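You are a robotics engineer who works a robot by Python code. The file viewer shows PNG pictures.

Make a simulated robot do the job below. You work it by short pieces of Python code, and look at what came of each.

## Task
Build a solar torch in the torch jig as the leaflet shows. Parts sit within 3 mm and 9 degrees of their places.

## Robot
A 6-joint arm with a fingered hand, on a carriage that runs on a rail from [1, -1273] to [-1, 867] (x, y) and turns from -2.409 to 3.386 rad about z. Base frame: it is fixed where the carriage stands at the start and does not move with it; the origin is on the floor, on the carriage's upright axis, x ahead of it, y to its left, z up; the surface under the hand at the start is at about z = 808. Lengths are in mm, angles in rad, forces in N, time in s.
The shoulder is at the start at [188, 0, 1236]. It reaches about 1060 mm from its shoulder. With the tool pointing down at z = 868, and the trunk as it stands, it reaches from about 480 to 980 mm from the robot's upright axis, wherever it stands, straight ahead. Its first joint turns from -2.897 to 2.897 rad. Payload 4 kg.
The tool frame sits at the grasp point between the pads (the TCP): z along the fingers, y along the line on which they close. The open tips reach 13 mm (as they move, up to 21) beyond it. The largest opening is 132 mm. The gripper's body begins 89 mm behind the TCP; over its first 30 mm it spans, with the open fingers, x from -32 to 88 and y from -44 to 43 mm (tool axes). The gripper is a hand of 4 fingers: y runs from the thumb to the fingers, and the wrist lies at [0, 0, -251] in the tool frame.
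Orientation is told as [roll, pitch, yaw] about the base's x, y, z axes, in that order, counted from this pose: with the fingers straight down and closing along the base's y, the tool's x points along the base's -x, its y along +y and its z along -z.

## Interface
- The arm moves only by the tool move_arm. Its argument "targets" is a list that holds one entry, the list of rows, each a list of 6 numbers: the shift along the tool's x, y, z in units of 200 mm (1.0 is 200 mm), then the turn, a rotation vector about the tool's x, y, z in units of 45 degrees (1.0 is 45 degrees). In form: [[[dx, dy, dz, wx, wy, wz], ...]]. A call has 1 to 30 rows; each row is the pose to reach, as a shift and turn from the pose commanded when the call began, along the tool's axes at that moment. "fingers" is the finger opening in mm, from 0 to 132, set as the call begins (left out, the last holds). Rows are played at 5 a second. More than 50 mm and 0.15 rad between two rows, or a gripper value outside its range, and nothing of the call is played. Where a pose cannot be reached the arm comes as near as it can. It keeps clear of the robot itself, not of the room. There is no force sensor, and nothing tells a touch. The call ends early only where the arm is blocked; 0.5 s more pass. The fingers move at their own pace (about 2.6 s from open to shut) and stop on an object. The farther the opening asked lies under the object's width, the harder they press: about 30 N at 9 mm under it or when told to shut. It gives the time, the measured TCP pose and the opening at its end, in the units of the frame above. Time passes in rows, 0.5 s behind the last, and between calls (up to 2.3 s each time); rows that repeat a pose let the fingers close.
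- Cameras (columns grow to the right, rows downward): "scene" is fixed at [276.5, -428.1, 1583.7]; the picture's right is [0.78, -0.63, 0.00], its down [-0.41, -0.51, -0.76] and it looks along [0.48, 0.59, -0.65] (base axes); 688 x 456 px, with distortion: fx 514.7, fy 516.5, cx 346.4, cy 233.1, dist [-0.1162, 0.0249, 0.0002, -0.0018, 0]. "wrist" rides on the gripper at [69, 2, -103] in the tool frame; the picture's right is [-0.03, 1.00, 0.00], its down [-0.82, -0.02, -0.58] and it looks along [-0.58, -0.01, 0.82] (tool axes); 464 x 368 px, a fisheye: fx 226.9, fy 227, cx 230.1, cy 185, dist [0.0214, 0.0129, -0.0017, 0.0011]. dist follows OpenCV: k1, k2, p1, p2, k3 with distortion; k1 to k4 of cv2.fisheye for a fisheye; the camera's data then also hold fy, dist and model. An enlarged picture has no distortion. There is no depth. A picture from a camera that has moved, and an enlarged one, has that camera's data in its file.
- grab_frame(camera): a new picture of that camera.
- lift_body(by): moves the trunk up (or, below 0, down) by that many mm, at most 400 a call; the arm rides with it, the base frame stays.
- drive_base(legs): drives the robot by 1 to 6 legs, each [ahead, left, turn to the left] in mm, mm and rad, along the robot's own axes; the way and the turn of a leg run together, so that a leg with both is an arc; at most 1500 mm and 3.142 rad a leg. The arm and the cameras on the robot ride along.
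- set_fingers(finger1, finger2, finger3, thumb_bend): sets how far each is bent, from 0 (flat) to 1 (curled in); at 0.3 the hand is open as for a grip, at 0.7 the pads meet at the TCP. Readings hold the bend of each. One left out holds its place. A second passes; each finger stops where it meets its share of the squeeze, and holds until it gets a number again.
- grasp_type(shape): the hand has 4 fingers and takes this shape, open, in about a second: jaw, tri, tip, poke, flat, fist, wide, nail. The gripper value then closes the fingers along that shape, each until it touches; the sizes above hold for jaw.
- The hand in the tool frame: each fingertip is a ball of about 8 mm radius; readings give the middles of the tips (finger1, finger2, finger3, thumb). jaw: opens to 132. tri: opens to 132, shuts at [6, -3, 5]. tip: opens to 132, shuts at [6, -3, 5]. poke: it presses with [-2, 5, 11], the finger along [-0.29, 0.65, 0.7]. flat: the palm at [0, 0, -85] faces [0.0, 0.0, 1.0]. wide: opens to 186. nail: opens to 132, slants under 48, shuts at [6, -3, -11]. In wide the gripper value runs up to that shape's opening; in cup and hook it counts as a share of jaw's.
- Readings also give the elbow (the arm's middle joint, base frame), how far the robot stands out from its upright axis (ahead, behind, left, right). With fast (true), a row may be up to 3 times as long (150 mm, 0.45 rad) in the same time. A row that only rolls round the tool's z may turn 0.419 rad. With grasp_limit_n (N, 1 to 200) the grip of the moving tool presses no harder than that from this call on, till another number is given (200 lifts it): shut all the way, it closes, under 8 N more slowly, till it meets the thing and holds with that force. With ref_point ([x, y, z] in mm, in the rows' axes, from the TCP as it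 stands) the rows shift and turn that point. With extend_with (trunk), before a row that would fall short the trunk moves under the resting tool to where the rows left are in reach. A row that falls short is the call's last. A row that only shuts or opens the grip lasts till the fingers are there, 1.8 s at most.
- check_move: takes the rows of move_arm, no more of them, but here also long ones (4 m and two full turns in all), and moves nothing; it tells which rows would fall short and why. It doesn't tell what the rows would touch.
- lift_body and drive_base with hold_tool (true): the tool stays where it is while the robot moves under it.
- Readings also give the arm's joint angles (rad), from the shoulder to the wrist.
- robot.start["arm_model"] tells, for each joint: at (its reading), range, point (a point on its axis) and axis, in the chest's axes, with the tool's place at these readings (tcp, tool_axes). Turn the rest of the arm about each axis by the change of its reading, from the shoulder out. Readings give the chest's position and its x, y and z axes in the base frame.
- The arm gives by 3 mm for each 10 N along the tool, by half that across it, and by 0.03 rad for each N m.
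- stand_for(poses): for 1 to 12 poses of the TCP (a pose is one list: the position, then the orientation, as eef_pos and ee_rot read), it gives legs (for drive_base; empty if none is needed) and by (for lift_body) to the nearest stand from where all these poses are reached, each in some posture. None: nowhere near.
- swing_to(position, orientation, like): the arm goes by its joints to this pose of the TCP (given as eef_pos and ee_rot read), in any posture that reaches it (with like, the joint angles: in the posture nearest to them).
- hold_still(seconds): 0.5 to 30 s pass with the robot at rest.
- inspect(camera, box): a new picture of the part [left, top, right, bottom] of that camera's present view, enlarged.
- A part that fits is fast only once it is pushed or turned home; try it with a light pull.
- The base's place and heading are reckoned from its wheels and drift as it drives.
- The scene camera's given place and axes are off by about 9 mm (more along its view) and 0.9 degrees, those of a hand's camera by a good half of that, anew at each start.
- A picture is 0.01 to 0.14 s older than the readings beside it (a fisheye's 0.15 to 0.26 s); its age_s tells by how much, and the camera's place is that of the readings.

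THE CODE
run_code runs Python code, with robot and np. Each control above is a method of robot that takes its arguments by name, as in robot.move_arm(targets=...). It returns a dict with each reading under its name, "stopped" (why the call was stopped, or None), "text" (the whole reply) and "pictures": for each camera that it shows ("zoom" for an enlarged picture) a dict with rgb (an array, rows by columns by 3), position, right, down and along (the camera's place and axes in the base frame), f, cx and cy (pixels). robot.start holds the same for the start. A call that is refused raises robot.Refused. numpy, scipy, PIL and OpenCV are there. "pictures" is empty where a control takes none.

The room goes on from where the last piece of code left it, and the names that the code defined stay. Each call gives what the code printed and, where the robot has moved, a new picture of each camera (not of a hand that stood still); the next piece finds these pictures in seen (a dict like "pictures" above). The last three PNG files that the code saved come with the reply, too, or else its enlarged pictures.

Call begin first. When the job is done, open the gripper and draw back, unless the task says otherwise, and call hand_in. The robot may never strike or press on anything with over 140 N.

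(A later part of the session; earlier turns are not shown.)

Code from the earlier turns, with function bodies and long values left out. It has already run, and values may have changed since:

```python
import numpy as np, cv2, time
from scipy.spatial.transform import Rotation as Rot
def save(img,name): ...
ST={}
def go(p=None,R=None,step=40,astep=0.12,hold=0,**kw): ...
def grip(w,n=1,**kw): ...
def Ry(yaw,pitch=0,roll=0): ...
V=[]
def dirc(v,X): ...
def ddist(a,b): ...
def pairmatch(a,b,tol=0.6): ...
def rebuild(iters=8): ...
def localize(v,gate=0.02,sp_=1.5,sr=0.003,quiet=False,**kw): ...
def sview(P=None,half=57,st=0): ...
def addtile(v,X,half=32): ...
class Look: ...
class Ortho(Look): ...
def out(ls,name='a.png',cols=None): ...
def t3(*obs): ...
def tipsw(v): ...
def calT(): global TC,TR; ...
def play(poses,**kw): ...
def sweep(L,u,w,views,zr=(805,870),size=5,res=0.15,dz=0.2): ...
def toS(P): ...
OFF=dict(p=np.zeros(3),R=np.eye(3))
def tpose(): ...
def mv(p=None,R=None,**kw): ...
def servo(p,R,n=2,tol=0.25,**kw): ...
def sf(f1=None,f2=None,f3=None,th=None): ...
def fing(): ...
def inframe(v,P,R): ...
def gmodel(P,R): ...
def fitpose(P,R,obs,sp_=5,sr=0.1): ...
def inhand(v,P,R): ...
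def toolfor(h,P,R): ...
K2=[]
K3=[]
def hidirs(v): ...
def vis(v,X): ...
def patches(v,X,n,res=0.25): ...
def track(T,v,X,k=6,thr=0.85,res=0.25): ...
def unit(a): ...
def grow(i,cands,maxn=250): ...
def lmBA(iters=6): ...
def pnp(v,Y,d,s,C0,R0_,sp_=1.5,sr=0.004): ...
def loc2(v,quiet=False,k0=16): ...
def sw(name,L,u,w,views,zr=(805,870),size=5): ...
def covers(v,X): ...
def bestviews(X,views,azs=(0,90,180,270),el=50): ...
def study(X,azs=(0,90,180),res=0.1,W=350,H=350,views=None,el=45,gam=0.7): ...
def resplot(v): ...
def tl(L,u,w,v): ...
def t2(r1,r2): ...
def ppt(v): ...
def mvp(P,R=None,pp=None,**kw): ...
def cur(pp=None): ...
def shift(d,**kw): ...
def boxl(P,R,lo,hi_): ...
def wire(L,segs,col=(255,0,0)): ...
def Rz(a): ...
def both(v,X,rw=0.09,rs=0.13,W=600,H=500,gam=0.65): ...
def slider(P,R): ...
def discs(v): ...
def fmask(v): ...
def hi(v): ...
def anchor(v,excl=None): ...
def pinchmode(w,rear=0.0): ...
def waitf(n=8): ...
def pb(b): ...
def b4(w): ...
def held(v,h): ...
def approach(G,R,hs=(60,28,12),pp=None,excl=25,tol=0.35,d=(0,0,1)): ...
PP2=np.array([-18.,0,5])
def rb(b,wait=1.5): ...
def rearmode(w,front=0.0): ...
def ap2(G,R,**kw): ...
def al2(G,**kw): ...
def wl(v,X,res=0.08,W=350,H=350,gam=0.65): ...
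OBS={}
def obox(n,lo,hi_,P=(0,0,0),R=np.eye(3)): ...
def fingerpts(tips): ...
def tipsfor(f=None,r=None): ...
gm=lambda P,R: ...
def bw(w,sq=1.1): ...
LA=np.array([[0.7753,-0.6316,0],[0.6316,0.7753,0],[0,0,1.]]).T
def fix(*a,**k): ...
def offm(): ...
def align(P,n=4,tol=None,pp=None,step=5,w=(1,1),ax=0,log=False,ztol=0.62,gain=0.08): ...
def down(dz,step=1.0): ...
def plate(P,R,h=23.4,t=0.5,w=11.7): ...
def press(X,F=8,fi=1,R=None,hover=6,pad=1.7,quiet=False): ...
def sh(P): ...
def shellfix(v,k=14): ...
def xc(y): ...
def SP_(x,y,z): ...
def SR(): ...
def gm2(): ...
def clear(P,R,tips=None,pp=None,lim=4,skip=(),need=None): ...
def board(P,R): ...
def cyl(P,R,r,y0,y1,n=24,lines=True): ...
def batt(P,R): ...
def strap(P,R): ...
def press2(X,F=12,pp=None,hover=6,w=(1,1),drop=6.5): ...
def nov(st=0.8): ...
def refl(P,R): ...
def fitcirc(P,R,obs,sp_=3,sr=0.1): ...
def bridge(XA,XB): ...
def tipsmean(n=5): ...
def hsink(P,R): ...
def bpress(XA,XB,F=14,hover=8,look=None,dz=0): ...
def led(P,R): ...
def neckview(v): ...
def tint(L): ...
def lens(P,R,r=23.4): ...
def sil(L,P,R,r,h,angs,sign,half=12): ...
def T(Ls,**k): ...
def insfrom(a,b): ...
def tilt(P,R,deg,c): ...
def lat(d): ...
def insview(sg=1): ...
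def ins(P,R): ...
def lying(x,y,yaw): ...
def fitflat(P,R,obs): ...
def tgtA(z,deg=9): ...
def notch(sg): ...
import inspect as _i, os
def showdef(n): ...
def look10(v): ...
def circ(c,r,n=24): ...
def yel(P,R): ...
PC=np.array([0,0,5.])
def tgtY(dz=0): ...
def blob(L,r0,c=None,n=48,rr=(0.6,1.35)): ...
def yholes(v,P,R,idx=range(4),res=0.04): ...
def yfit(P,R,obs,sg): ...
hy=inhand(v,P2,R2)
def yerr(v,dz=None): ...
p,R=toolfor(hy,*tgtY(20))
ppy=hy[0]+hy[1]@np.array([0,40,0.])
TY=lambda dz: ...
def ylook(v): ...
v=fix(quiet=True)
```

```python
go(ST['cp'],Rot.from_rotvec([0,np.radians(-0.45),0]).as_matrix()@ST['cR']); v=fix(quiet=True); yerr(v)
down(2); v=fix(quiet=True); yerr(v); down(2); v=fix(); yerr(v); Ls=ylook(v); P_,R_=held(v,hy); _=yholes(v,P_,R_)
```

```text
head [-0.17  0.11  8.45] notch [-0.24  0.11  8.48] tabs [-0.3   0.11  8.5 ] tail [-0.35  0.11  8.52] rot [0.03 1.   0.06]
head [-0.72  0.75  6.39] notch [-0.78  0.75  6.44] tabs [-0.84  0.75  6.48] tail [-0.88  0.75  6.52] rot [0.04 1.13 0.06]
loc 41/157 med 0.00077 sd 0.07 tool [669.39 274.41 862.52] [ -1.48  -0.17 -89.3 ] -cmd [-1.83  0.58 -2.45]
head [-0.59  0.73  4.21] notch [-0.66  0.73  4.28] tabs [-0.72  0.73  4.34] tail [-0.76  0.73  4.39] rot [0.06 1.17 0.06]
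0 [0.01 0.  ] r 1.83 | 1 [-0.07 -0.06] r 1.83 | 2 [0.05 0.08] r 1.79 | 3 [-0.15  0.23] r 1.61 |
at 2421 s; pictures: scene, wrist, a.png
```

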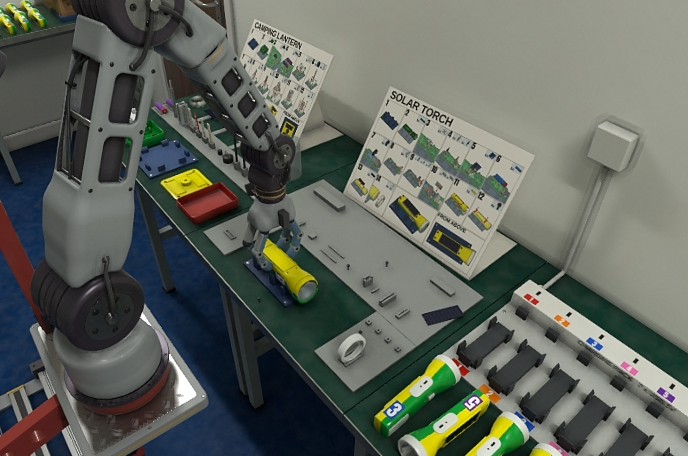

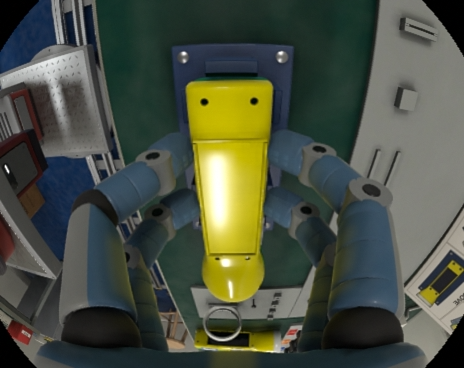

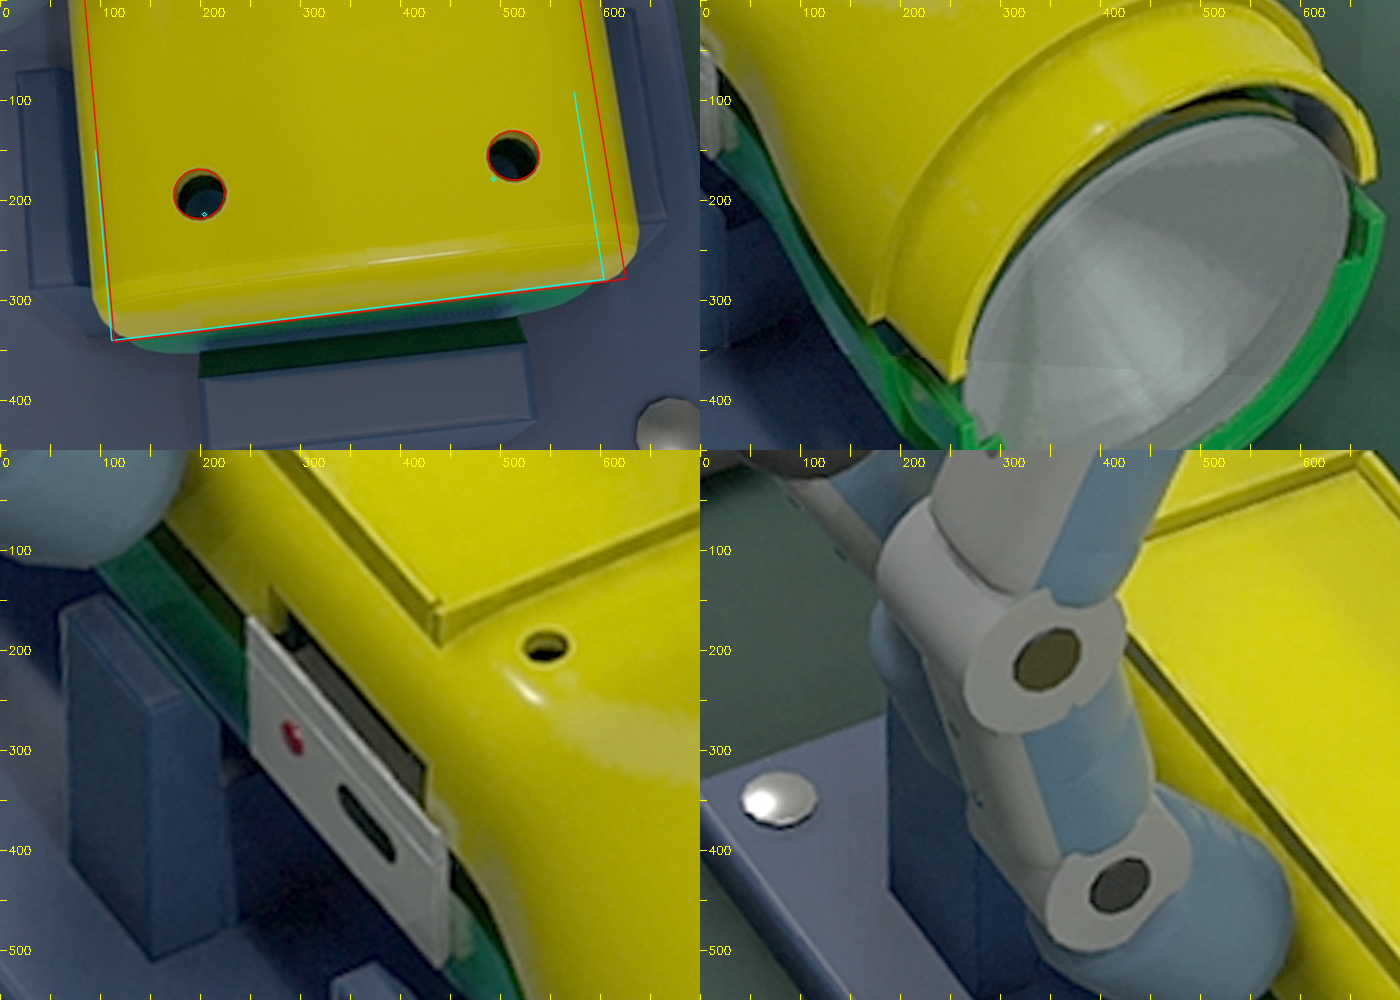

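```python
lat([0.78,-0.63,0]); v=fix(quiet=True); yerr(v); print(ST['cp'],OFF['p'])
go(ST['cp']+[0,0,-1]); v=fix(quiet=True); yerr(v); print(ST['cp'],OFF['p']); Ls=ylook(v); P_,R_=held(v,hy); _=yholes(v,P_,R_)
```

```text
head [0.09 0.16 4.19] notch [0.03 0.16 4.25] tabs [-0.02  0.16  4.3 ] tail [-0.05  0.16  4.34] rot [0.05 1.13 0.05]
[672.12 273.17 864.71] [-2.03  0.68 -2.22]
head [0.09 0.14 3.14] notch [0.03 0.14 3.2 ] tabs [-0.02  0.14  3.25] tail [-0.06  0.14  3.29] rot [0.05 1.15 0.06]
[672.12 273.17 863.71] [-2.03  0.66 -2.27]
0 [0.02 0.  ] r 1.83 | 1 [-0.08 -0.04] r 1.82 | 2 [0.21 0.27] r 1.60 | 3 [-0.15  0.23] r 1.61 |
at 2424 s; pictures: scene, wrist, a.png
```

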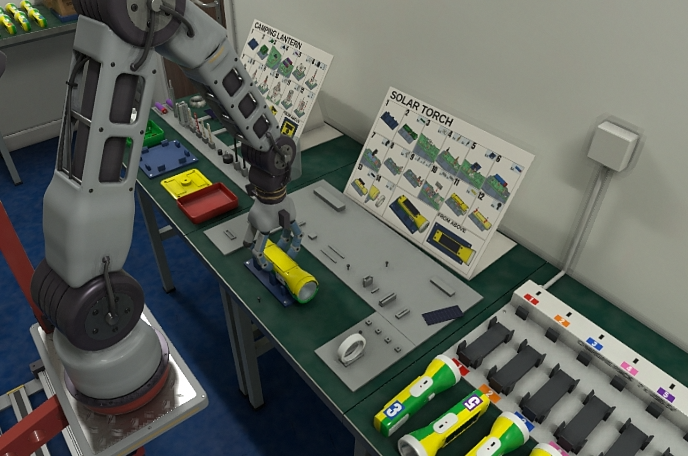

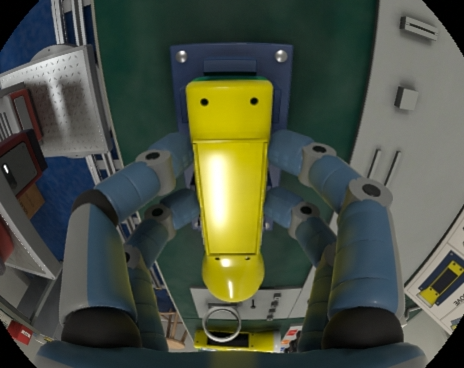

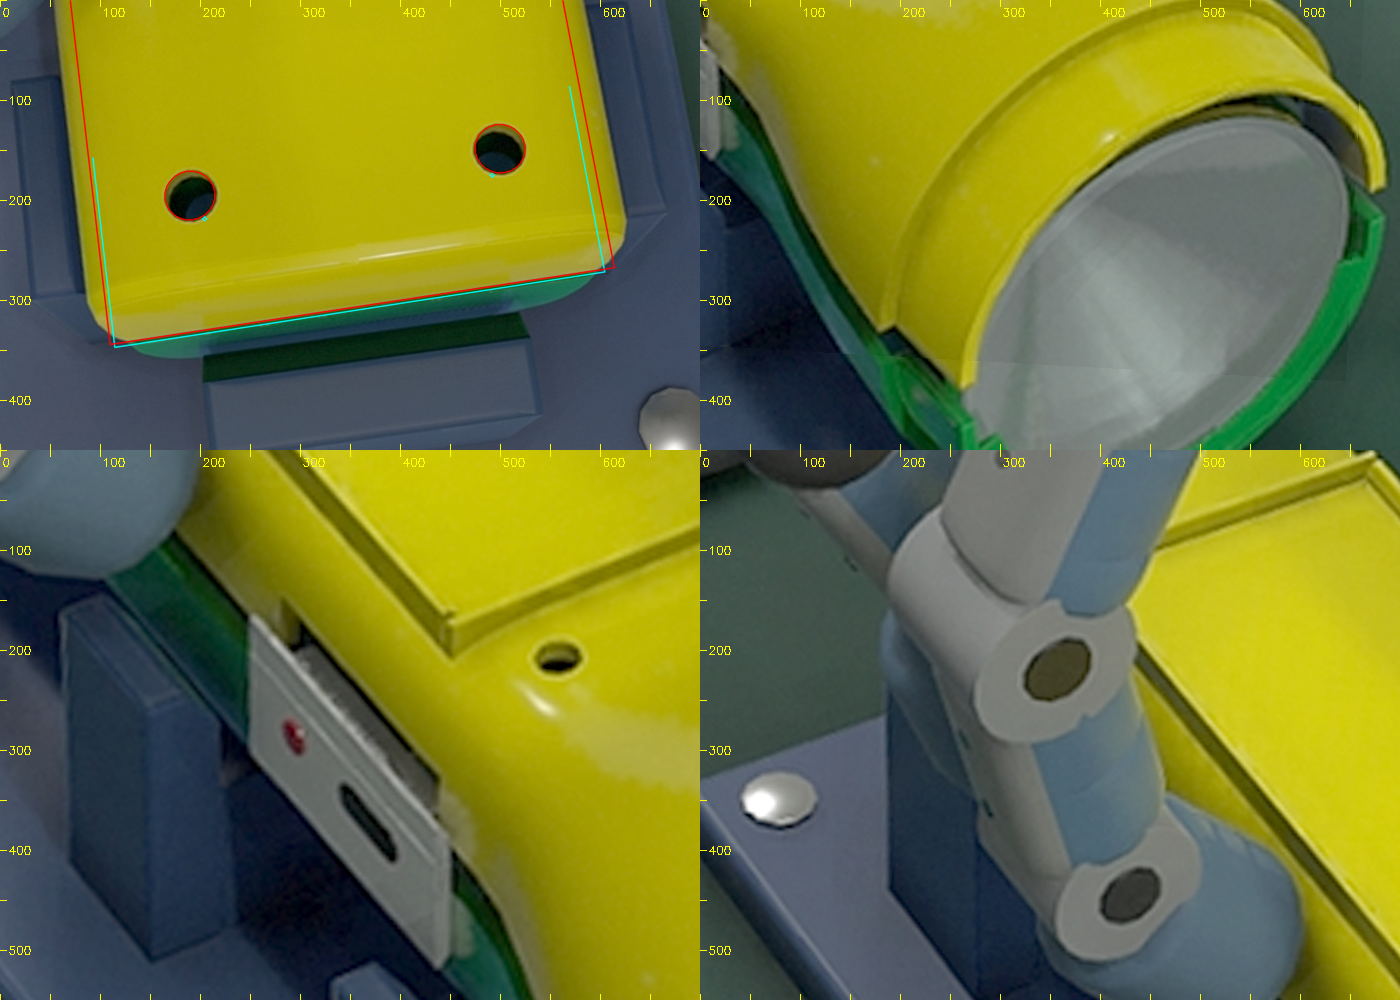

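```python
for i in range(3):
    go(ST['cp']+[0,0,-1]); v=fix(quiet=True); yerr(v); print(OFF['p'])
Ls=ylook(v); P_,R_=held(v,hy); _=yholes(v,P_,R_)
```

```text
head [0.09 0.16 2.08] notch [0.03 0.16 2.15] tabs [-0.02  0.16  2.21] tail [-0.06  0.16  2.25] rot [0.06 1.11 0.06]
[-2.04  0.68 -2.31]
head [0.12 0.16 1.01] notch [0.05 0.16 1.09] tabs [-0.    0.16  1.16] tail [-0.04  0.16  1.21] rot [0.07 1.14 0.06]
[-2.02  0.67 -2.36]
head [0.11 0.23 0.03] notch [0.06 0.23 0.09] tabs [0.02 0.23 0.13] tail [-0.01  0.23  0.17] rot [0.05 1.13 0.04]
[-2.    0.74 -2.39]
0 [0.02 0.04] r 1.83 | 1 [-0.08  0.  ] r 1.81 | 2 [0.05 0.07] r 1.80 | 3 [0.   0.05] r 1.78 |
at 2428 s; pictures: scene, wrist, a.png
```

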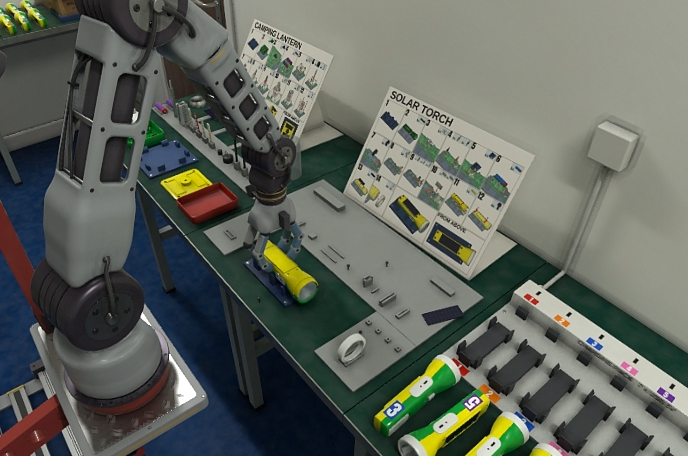

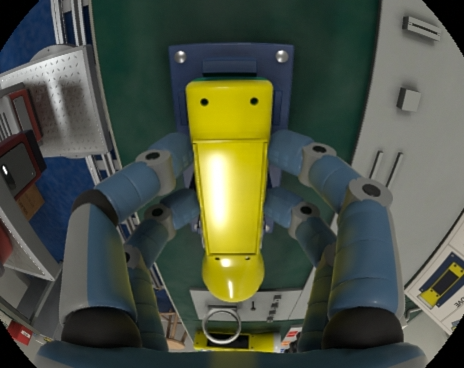

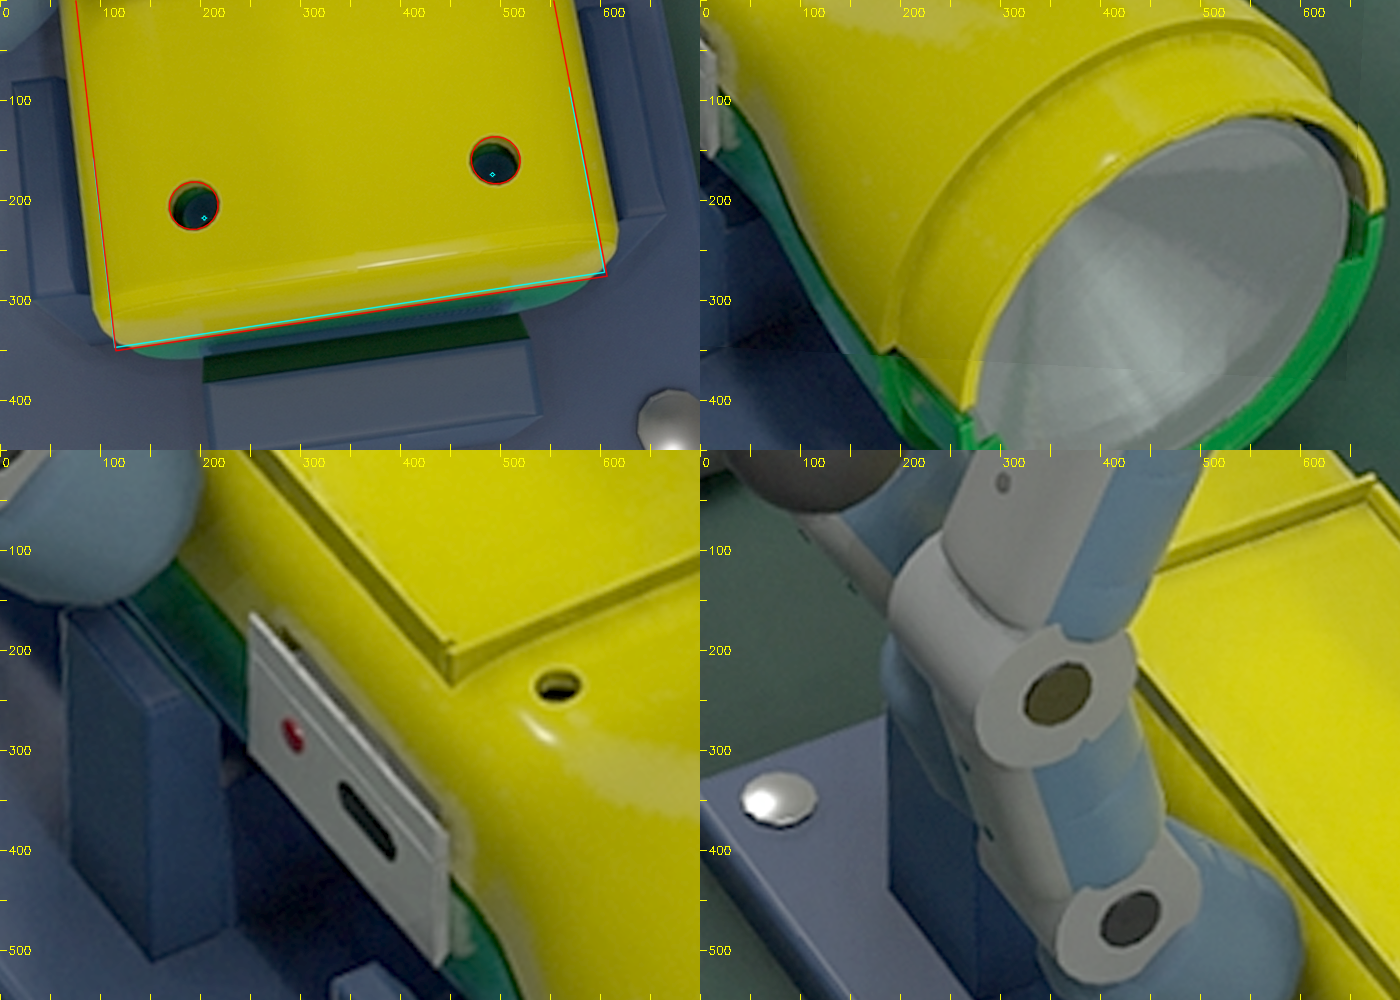

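```python
go(ST['cp']+[0,0,-1]); v=fix(quiet=True); yerr(v); print(OFF['p'])
grip(46,5); waitf(); grip(54,4); waitf(); shift([0,0,25],step=6)
mv(SP_(0,262,915),Ry(-90+0.64),step=12); v=fix(); P_,R_=tgtY(0); L1,ob1=yholes(v,P_,R_)
a=Ortho(v,[670,240,862.15],0.15,1300,450,gam=0.8); wire(a,yel(P_,R_))
s=sview([[670,190,850],[665,240,850],[665,300,850]]); b=Look(s,[667,240,848],0.14,1300,950,gam=0.65)
out([a,b],'a.png',1)
```

```text
head [ 0.16  0.24 -0.64] notch [ 0.12  0.24 -0.54] tabs [ 0.09  0.24 -0.46] tail [ 0.06  0.24 -0.39] rot [0.09 1.12 0.03]
[-1.93  0.75 -1.98]
loc 132/304 med 0.00045 sd 0.05 tool [670.25 261.33 914.03] [ -0.09  -0.12 -89.28] -cmd [-1.67  0.51 -2.95]
0 [0.33 0.75] r 1.82 | 1 [0.16 0.76] r 1.82 | 2 [0.31 0.23] r 1.80 | 3 [0.14 0.27] r 1.79 |
at 2438 s; pictures: scene, wrist, a.png
```

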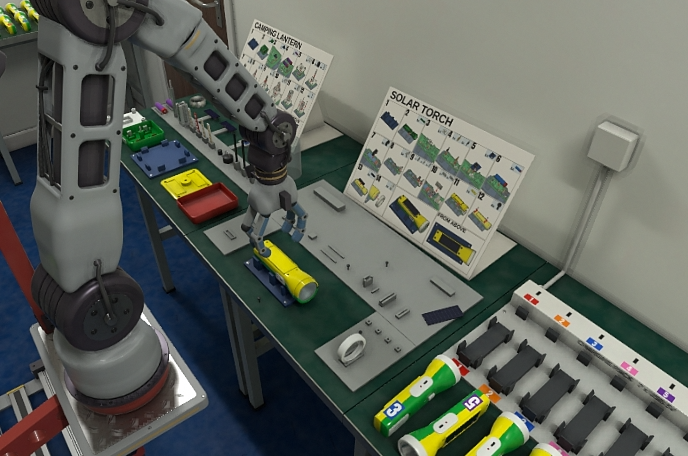

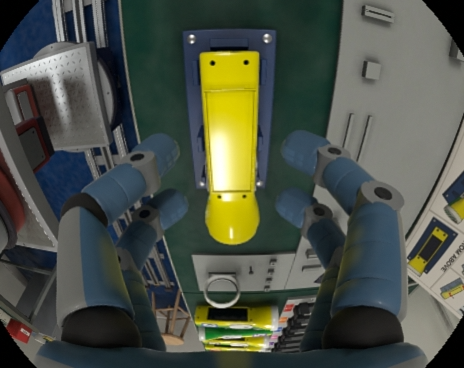

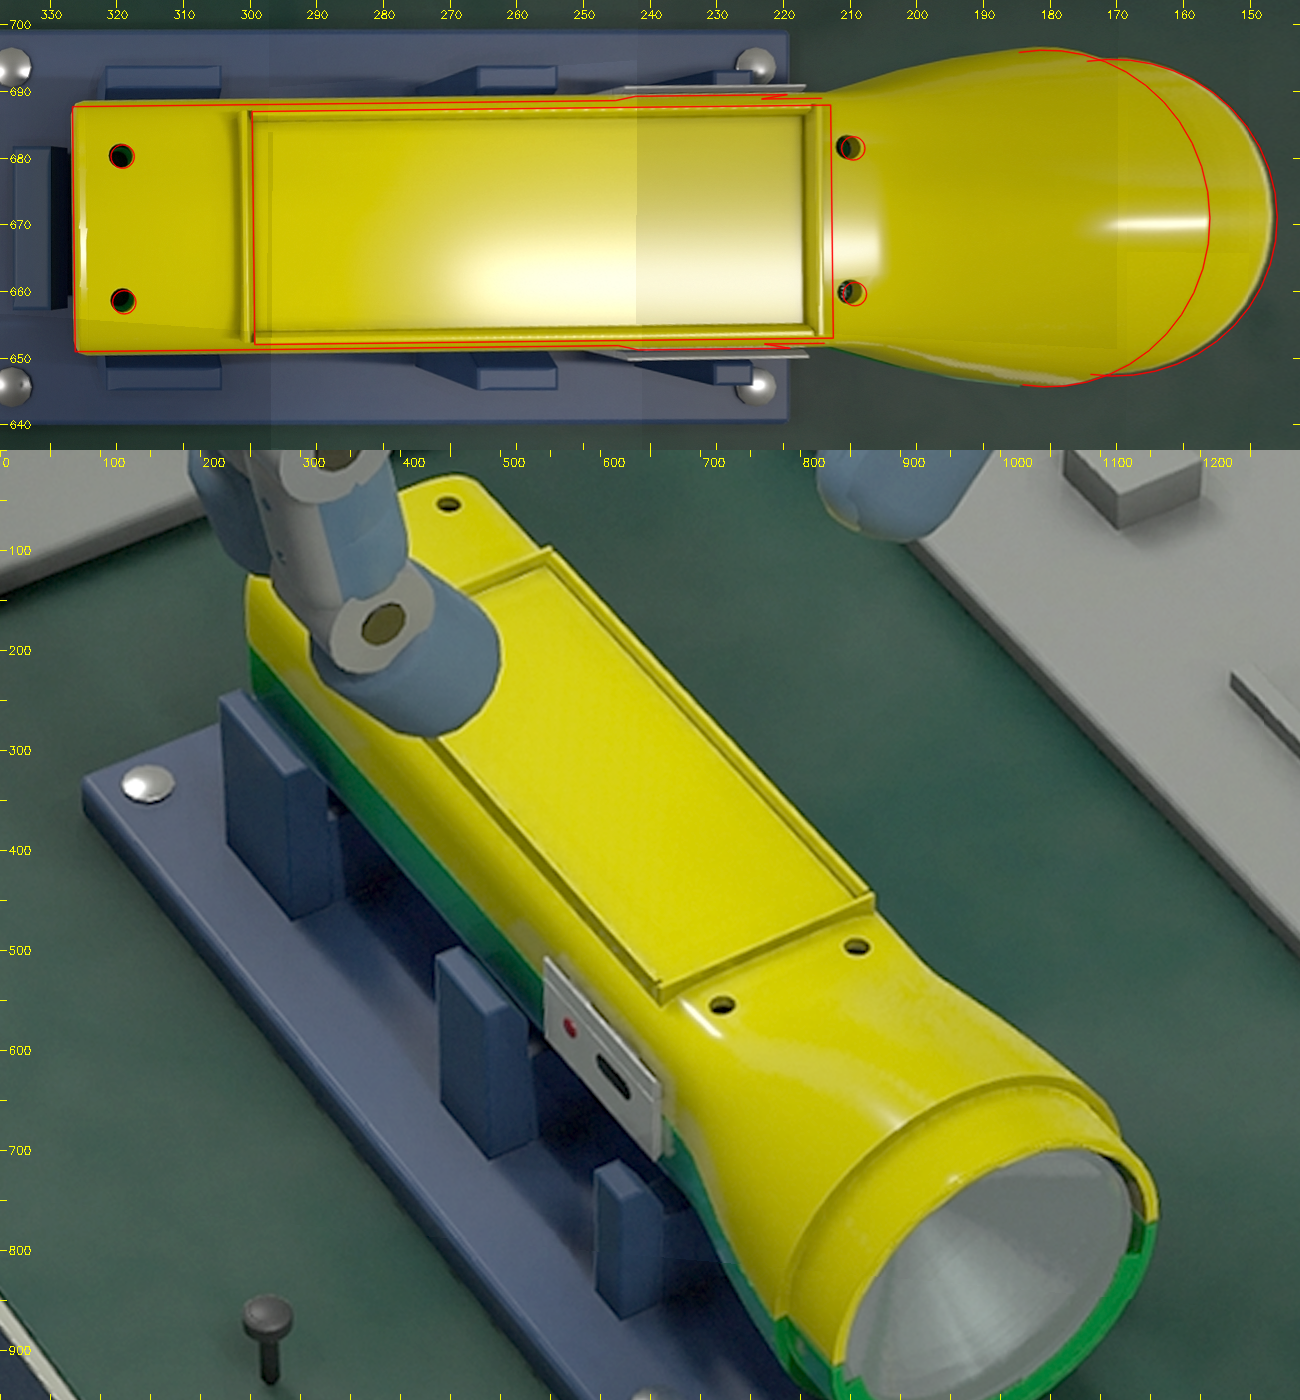

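```python
grip(3,10,grasp_limit_n=12); waitf(); fing()
Xp=SP_(0,262,862.0); v=press2(Xp,F=32,pp=PC); fing()
a,b=both(v,SP_(0,240,850),rw=0.15,rs=0.15,W=650,H=600) if False else (None,None)
shift([0,0,40],step=15); v=fix(); L1,ob1=yholes(v,*tgtY(0))
s=sview([[670,190,850],[665,240,850],[665,300,850]]); b=Look(s,[667,240,848],0.14,1300,950,gam=0.65); out([b])
```

```text
tips [[17.8, 10.3, 4.6], [-18.1, 9.9, 4.9], [-17.8, -9.1, 5.1], [18.0, -9.3, 5.5]] bend [0.69, 0.69, 0.69, 0.69] open 3.6
align n 43 err [ 0.55 -0.13  0.12] rpy [ -0.07  -0.14 -89.29]
pressed: top at 861.8, give 9.1 mm xy [ 0.59 -0.19]
tips [[17.8, 10.3, 5.9], [-18.7, 10.1, 5.4], [-18.3, -8.8, 6.4], [17.7, -8.0, 5.3]] bend [0.69, 0.69, 0.69, 0.69] open 3.3
loc 117/262 med 0.00038 sd 0.07 tool [670.8  261.15 919.35] [ -0.07  -0.13 -89.28] -cmd [-1.12  0.33 -2.63]
0 [-0.35 -0.36] r 1.72 | 1 [ 0.67 -0.12] r 1.53 | 2 [0.18 0.12] r 1.78 | 3 [0.01 0.08] r 1.78 |
at 2453 s; pictures: scene, wrist, a.png
```

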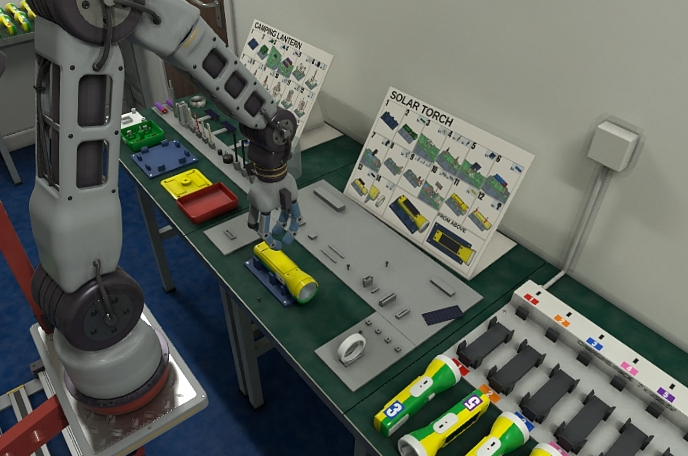

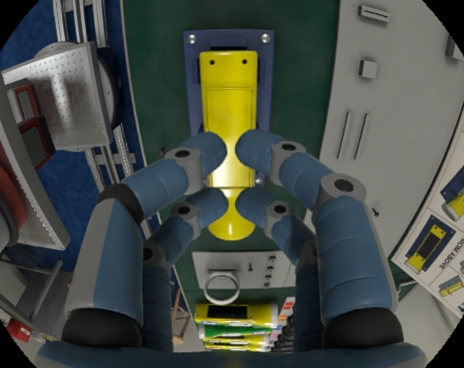

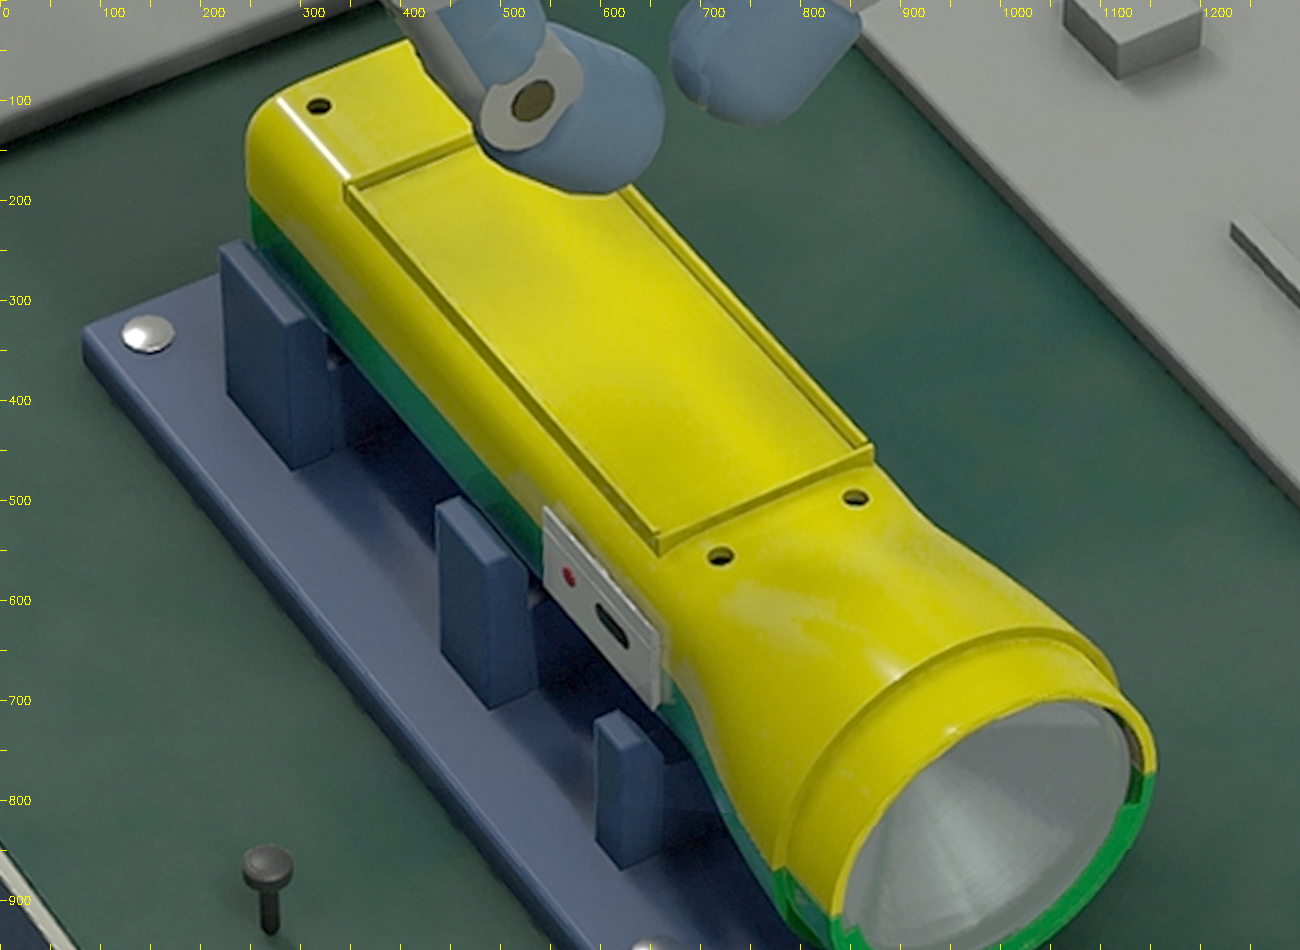

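```python
for k in [k for k in OBS if k.startswith('sh_') or k in ('reflcone','reflneck','hsink','ledin','lensin','reflector')]: OBS.pop(k)
def torchobs():
    P,R=tgtY(0)
    obox('t_body',[-20.35,-5,-16.5],[20.35,116.5,9],P,R); obox('t_top',[-15,-3,0],[15,116.5,16.4],P,R); obox('t_mid',[-18.5,-3,0],[18.5,116.5,14],P,R)
    obox('t_frF',[-17.2,5.2,0],[17.2,6.4,19],P,R); obox('t_frR',[-17.2,89.6,0],[17.2,91,19],P,R); obox('t_fr+',[16,5.2,0],[17.2,91,19],P,R); obox('t_fr-',[-17.2,5.2,0],[-16,91,19],P,R)
    obox('t_h1',[-22,-12,-19],[22,-5,18.5],P,R); obox('t_h2',[-25,-24,-23],[25,-12,23],P,R); obox('t_head',[-27.6,-52.1,-27.6],[27.6,-24,27.6],P,R)
torchobs()
SCR=[np.array(q) for q in ([799.1,184.75,809.45],[872.3,139.7,809.45],[597.7,227.8,803.4],[700.1,29.0,809.45])]
rearmode(16,front=0.3); Rs=Ry(-90+0.64)
for i in range(4): clear(SCR[i]+[0,0,11.2],Rs,tipsfor(132,12),pp=PP2,lim=6,skip=('screw%d'%i,))
mvp(SCR[0]+[0,0,90],Rs,pp=PP2,step=30); v=ap2(SCR[0]+[0,0,11.2],Rs,hs=(50,22))
a,b=both(v,SCR[0]+[0,0,8],rw=0.045,rs=0.06,W=500,H=500)
c=study(SCR[0]+[0,0,8],(180,270),0.06,300,500,views=K2+K3+V)[1:]
out([a,b]+c)
```

```text
tips [[18.4, 74.3, 5.2], [-18.4, 15.2, 5.0], [-18.3, -16.3, 5.5], [19.3, -79.4, 3.3]] bend [0.3, 0.66, 0.65, 0.3] open 138.8
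clear: ['tray-f1tip 3.2']
clear: ['tray-f1tip 3.2', 'screw0-thtip -1.7']
clear: ['table-f1tip 3.2', 'jigplate-f1tip -4.9', 'insAin-f2mid -1.1', 't_body-f1mid -9.4', 't_top-f1mid -9.6', 't_mid-f1mid -9.5', 't_frF-f2mid 5.0', 't_fr--f2mid -2.1']
clear: ['tray-f1tip 3.2', 'trayR-f2tip 3.2', 'ring-f3mid -3.4', 'scrhold-f2tip 5.2', 'hold_lens-f1tip 1.3']
align n 91 err [-0.07  0.25  0.3 ] rpy [  0.28   0.13 -89.28]
cams [(-1, -11, 179), (-178, 7, 170), (-12, -131, 179)]
at 2470 s; pictures: scene, wrist, a.png
```

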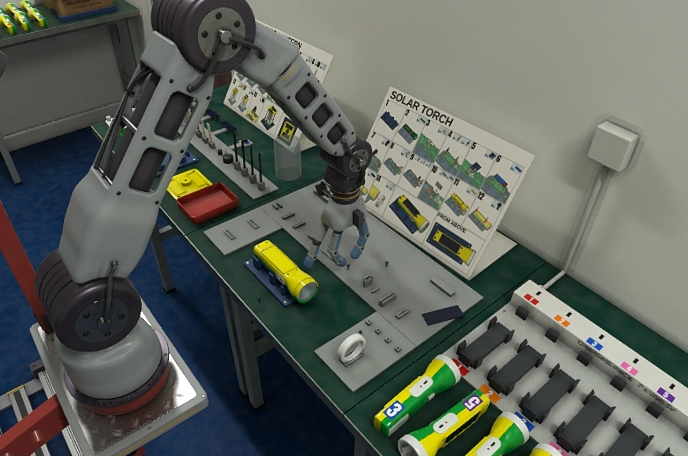

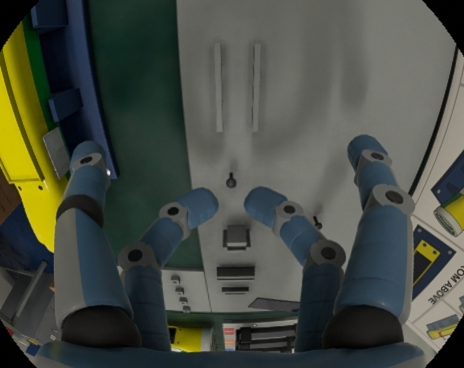

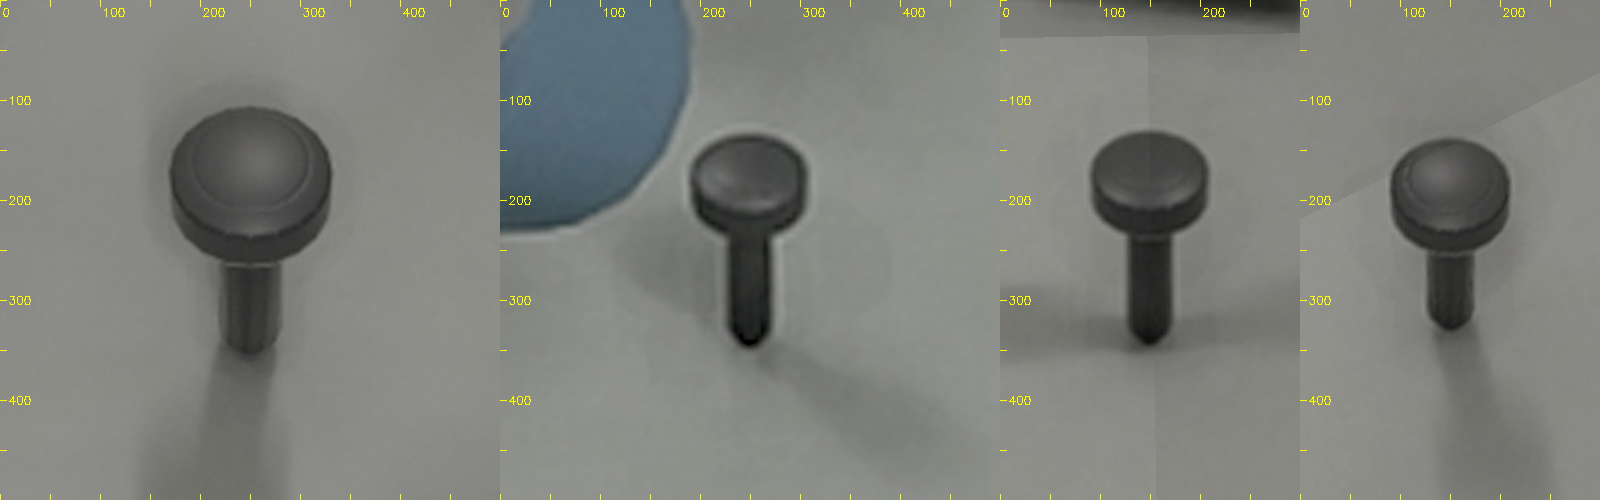

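```python
SCM=[(0,0.7),(1.5,1.35),(11.3,1.35),(11.3,3.55),(13.2,3.55),(14.0,2.55)]
def scr(P,R=np.eye(3)): return [np.array(P)+circ([0,0,z],r)@R.T for z,r in SCM if not (z==11.3 and r<2)]
Ls=[a,b]+c
print(t3((a,251,175),(b,249,175),(c[0],150,170),(c[1],150,184)))
print(t3((a,251,342),(b,249,339),(c[0],150,338),(c[1],150,322)))
for L in Ls: L.draw(); wire(L,scr(SCR[0]))
out(Ls)
```

```text
(array([799.11, 184.83, 823.7 ]), array([0.16, 0.11, 0.18, 0.09]))
(array([799.11, 184.8 , 809.88]), array([0.14, 0.05, 0.1 , 0.05]))
at 2470 s; pictures: a.png
```

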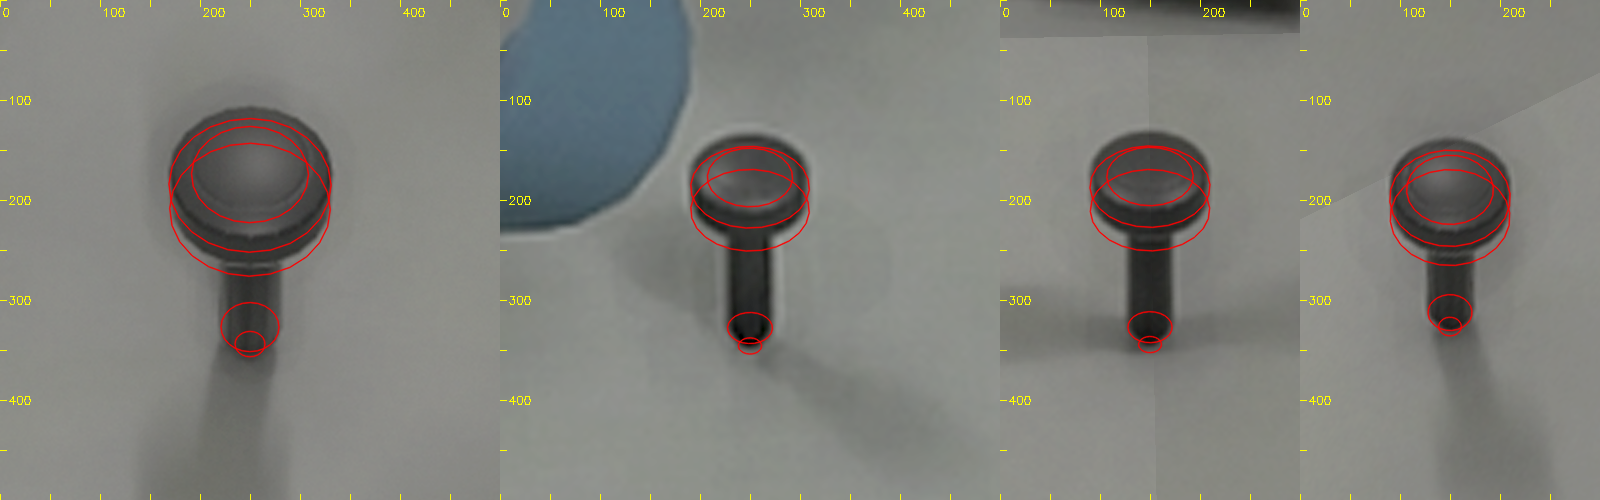

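```python
SCM=[(0,0.6),(1.3,1.35),(12,3.55),(13.9,3.55),(14.7,2.55)]
def scr(P,R=np.eye(3)): return [np.array(P)+circ([0,0,z],r)@R.T for z,r in SCM]
S0_=np.array([799.11,184.82,809.8]); G=S0_+[0,0,12.1]
v=al2(G+[0,0,9],n=2,step=5); anchor(v,(G,25)); rb(0.7-12/335.,1.0); v=al2(G,n=2,step=3,w=(1,1.3))
def slook(v,P,R=np.eye(3),dz=8,rw=0.05,rs=0.06):
    a,b=both(v,P+[0,0,dz],rw=rw,rs=rs,W=650,H=550); wire(a,scr(P,R)); wire(b,scr(P,R)); return [a,b]
out(slook(v,S0_)); fing(); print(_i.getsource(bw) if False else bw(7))
```

```text
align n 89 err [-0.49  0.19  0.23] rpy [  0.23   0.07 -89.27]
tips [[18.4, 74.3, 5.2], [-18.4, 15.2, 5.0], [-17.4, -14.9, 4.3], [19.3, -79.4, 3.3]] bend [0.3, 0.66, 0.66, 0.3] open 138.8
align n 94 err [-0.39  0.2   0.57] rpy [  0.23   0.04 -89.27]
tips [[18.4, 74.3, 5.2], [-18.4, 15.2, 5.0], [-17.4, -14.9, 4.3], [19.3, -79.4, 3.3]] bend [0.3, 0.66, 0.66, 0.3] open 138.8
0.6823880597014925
at 2476 s; pictures: scene, wrist, a.png
```

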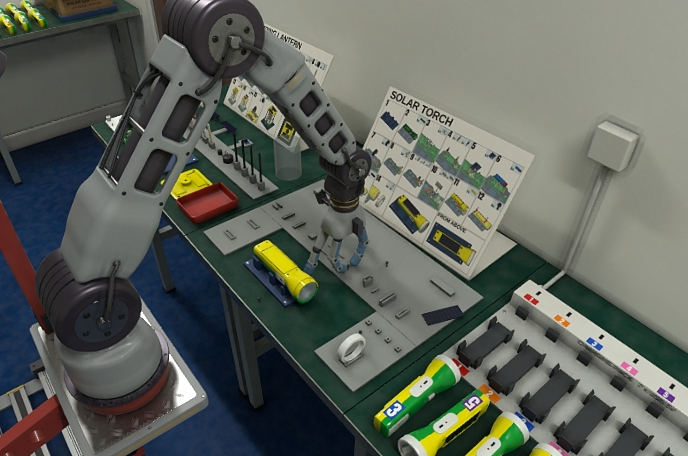

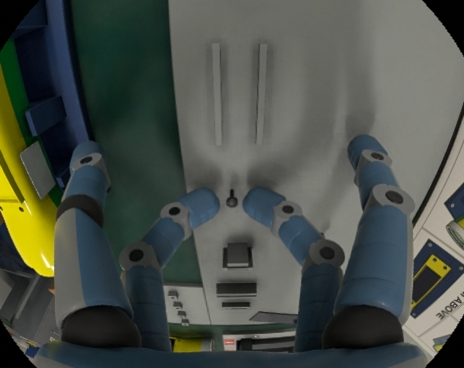

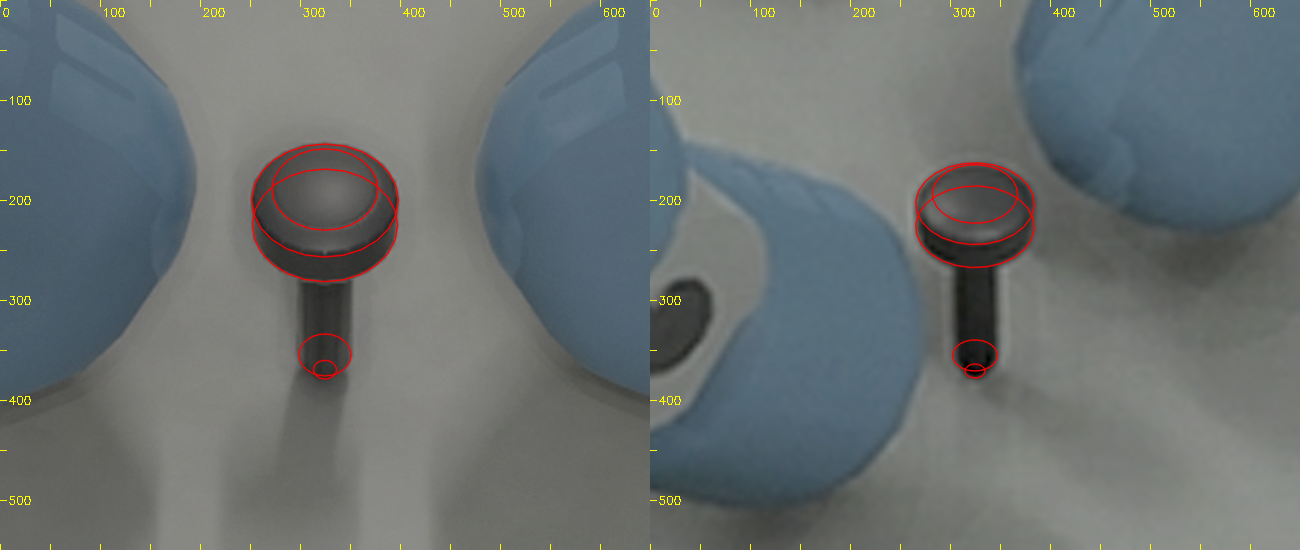

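```python
go(ST['cp']+[0,0,-1]); v=fix(quiet=True); print(cur(PP2)-G)
rb(0.674,0.8); v=nov(0.5); A=slook(v,S0_)
rb(0.683,0.8); v=nov(0.5); B=slook(v,S0_)
out(A+B,'a.png',2)
```

```text
[-0.4   0.2  -0.45]
tips [[18.4, 74.3, 5.2], [-17.8, 13.2, 5.3], [-17.9, -13.4, 4.3], [19.3, -79.4, 3.3]] bend [0.3, 0.67, 0.67, 0.3] open 138.8
tips [[18.4, 74.3, 5.2], [-17.2, 11.3, 5.8], [-17.5, -10.1, 4.3], [19.3, -79.4, 3.3]] bend [0.3, 0.68, 0.68, 0.3] open 138.8
at 2481 s; pictures: scene, wrist, a.png
```

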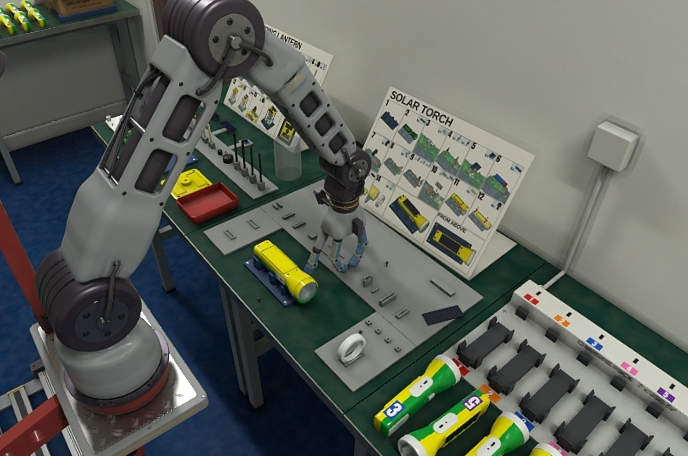

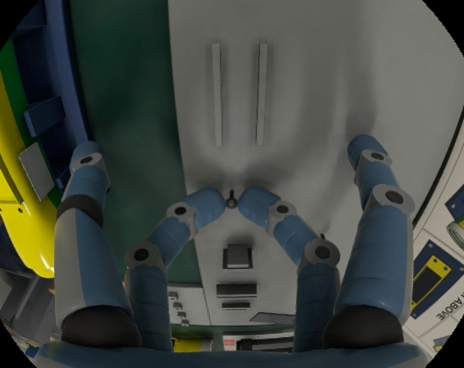

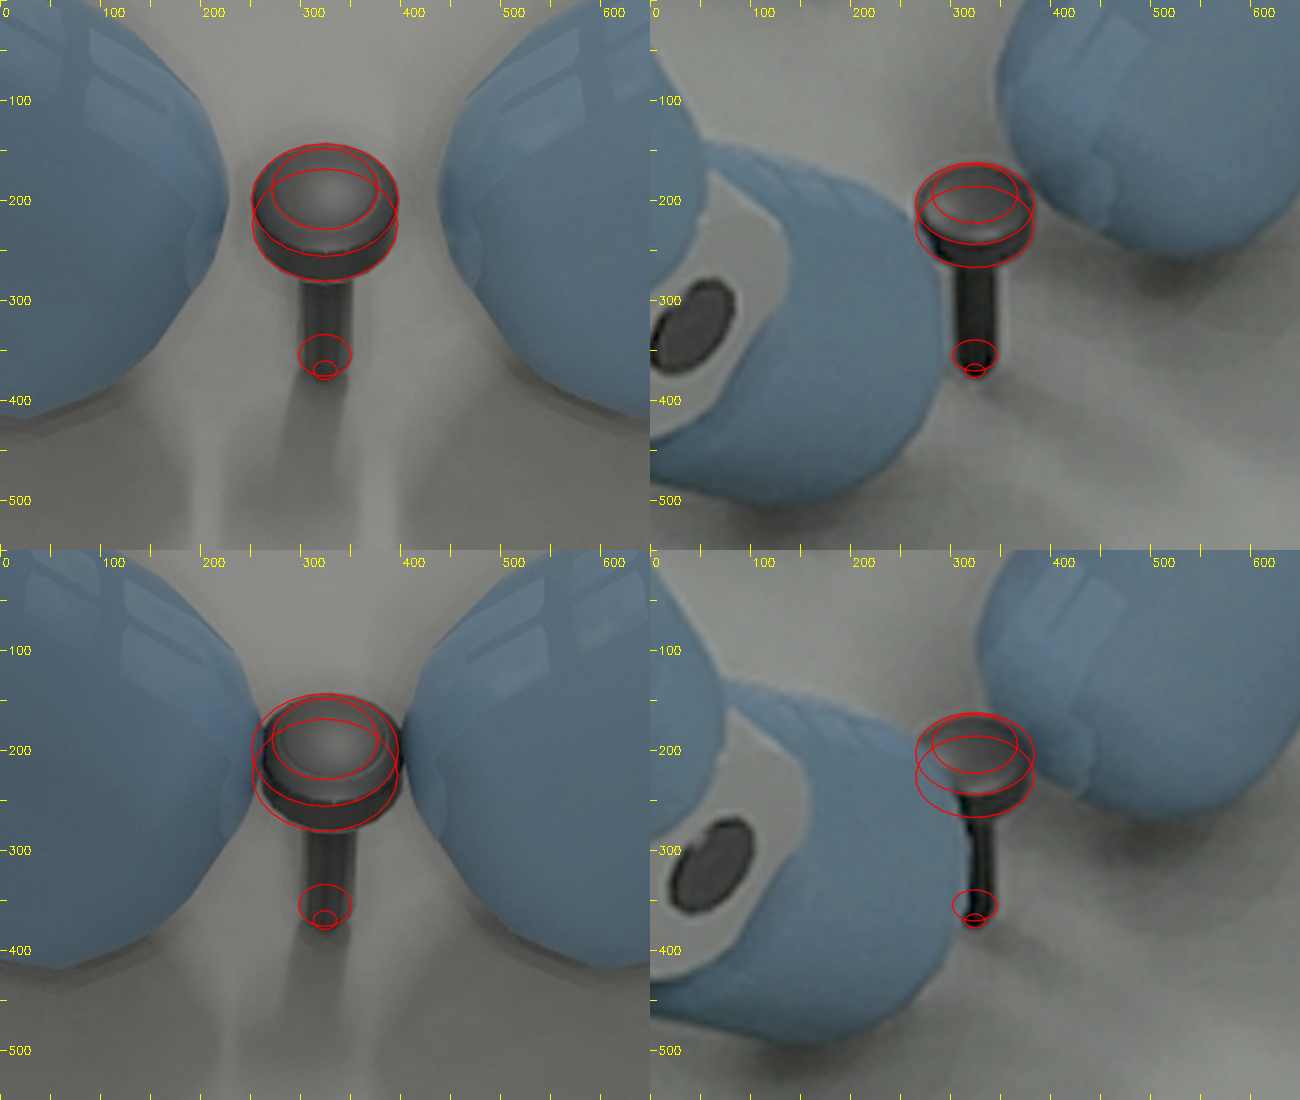

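```python
rb(0.691,1.0); v=fix(quiet=True); hs_=inhand(v,S0_,np.eye(3)); A=slook(v,S0_)
shift([0,0,4],step=1.5); v=fix(quiet=True); B=slook(v,held(v,hs_)[0]); fing()
out(A+B,'a.png',2)
```

```text
tips [[18.4, 74.3, 5.2], [-17.7, 9.9, 5.7], [-17.3, -10.3, 6.0], [19.3, -79.4, 3.3]] bend [0.3, 0.69, 0.69, 0.3] open 138.8
tips [[18.4, 74.3, 5.2], [-17.7, 9.9, 5.7], [-17.3, -10.3, 6.0], [19.3, -79.4, 3.3]] bend [0.3, 0.69, 0.69, 0.3] open 138.8
at 2486 s; pictures: scene, wrist, a.png
```

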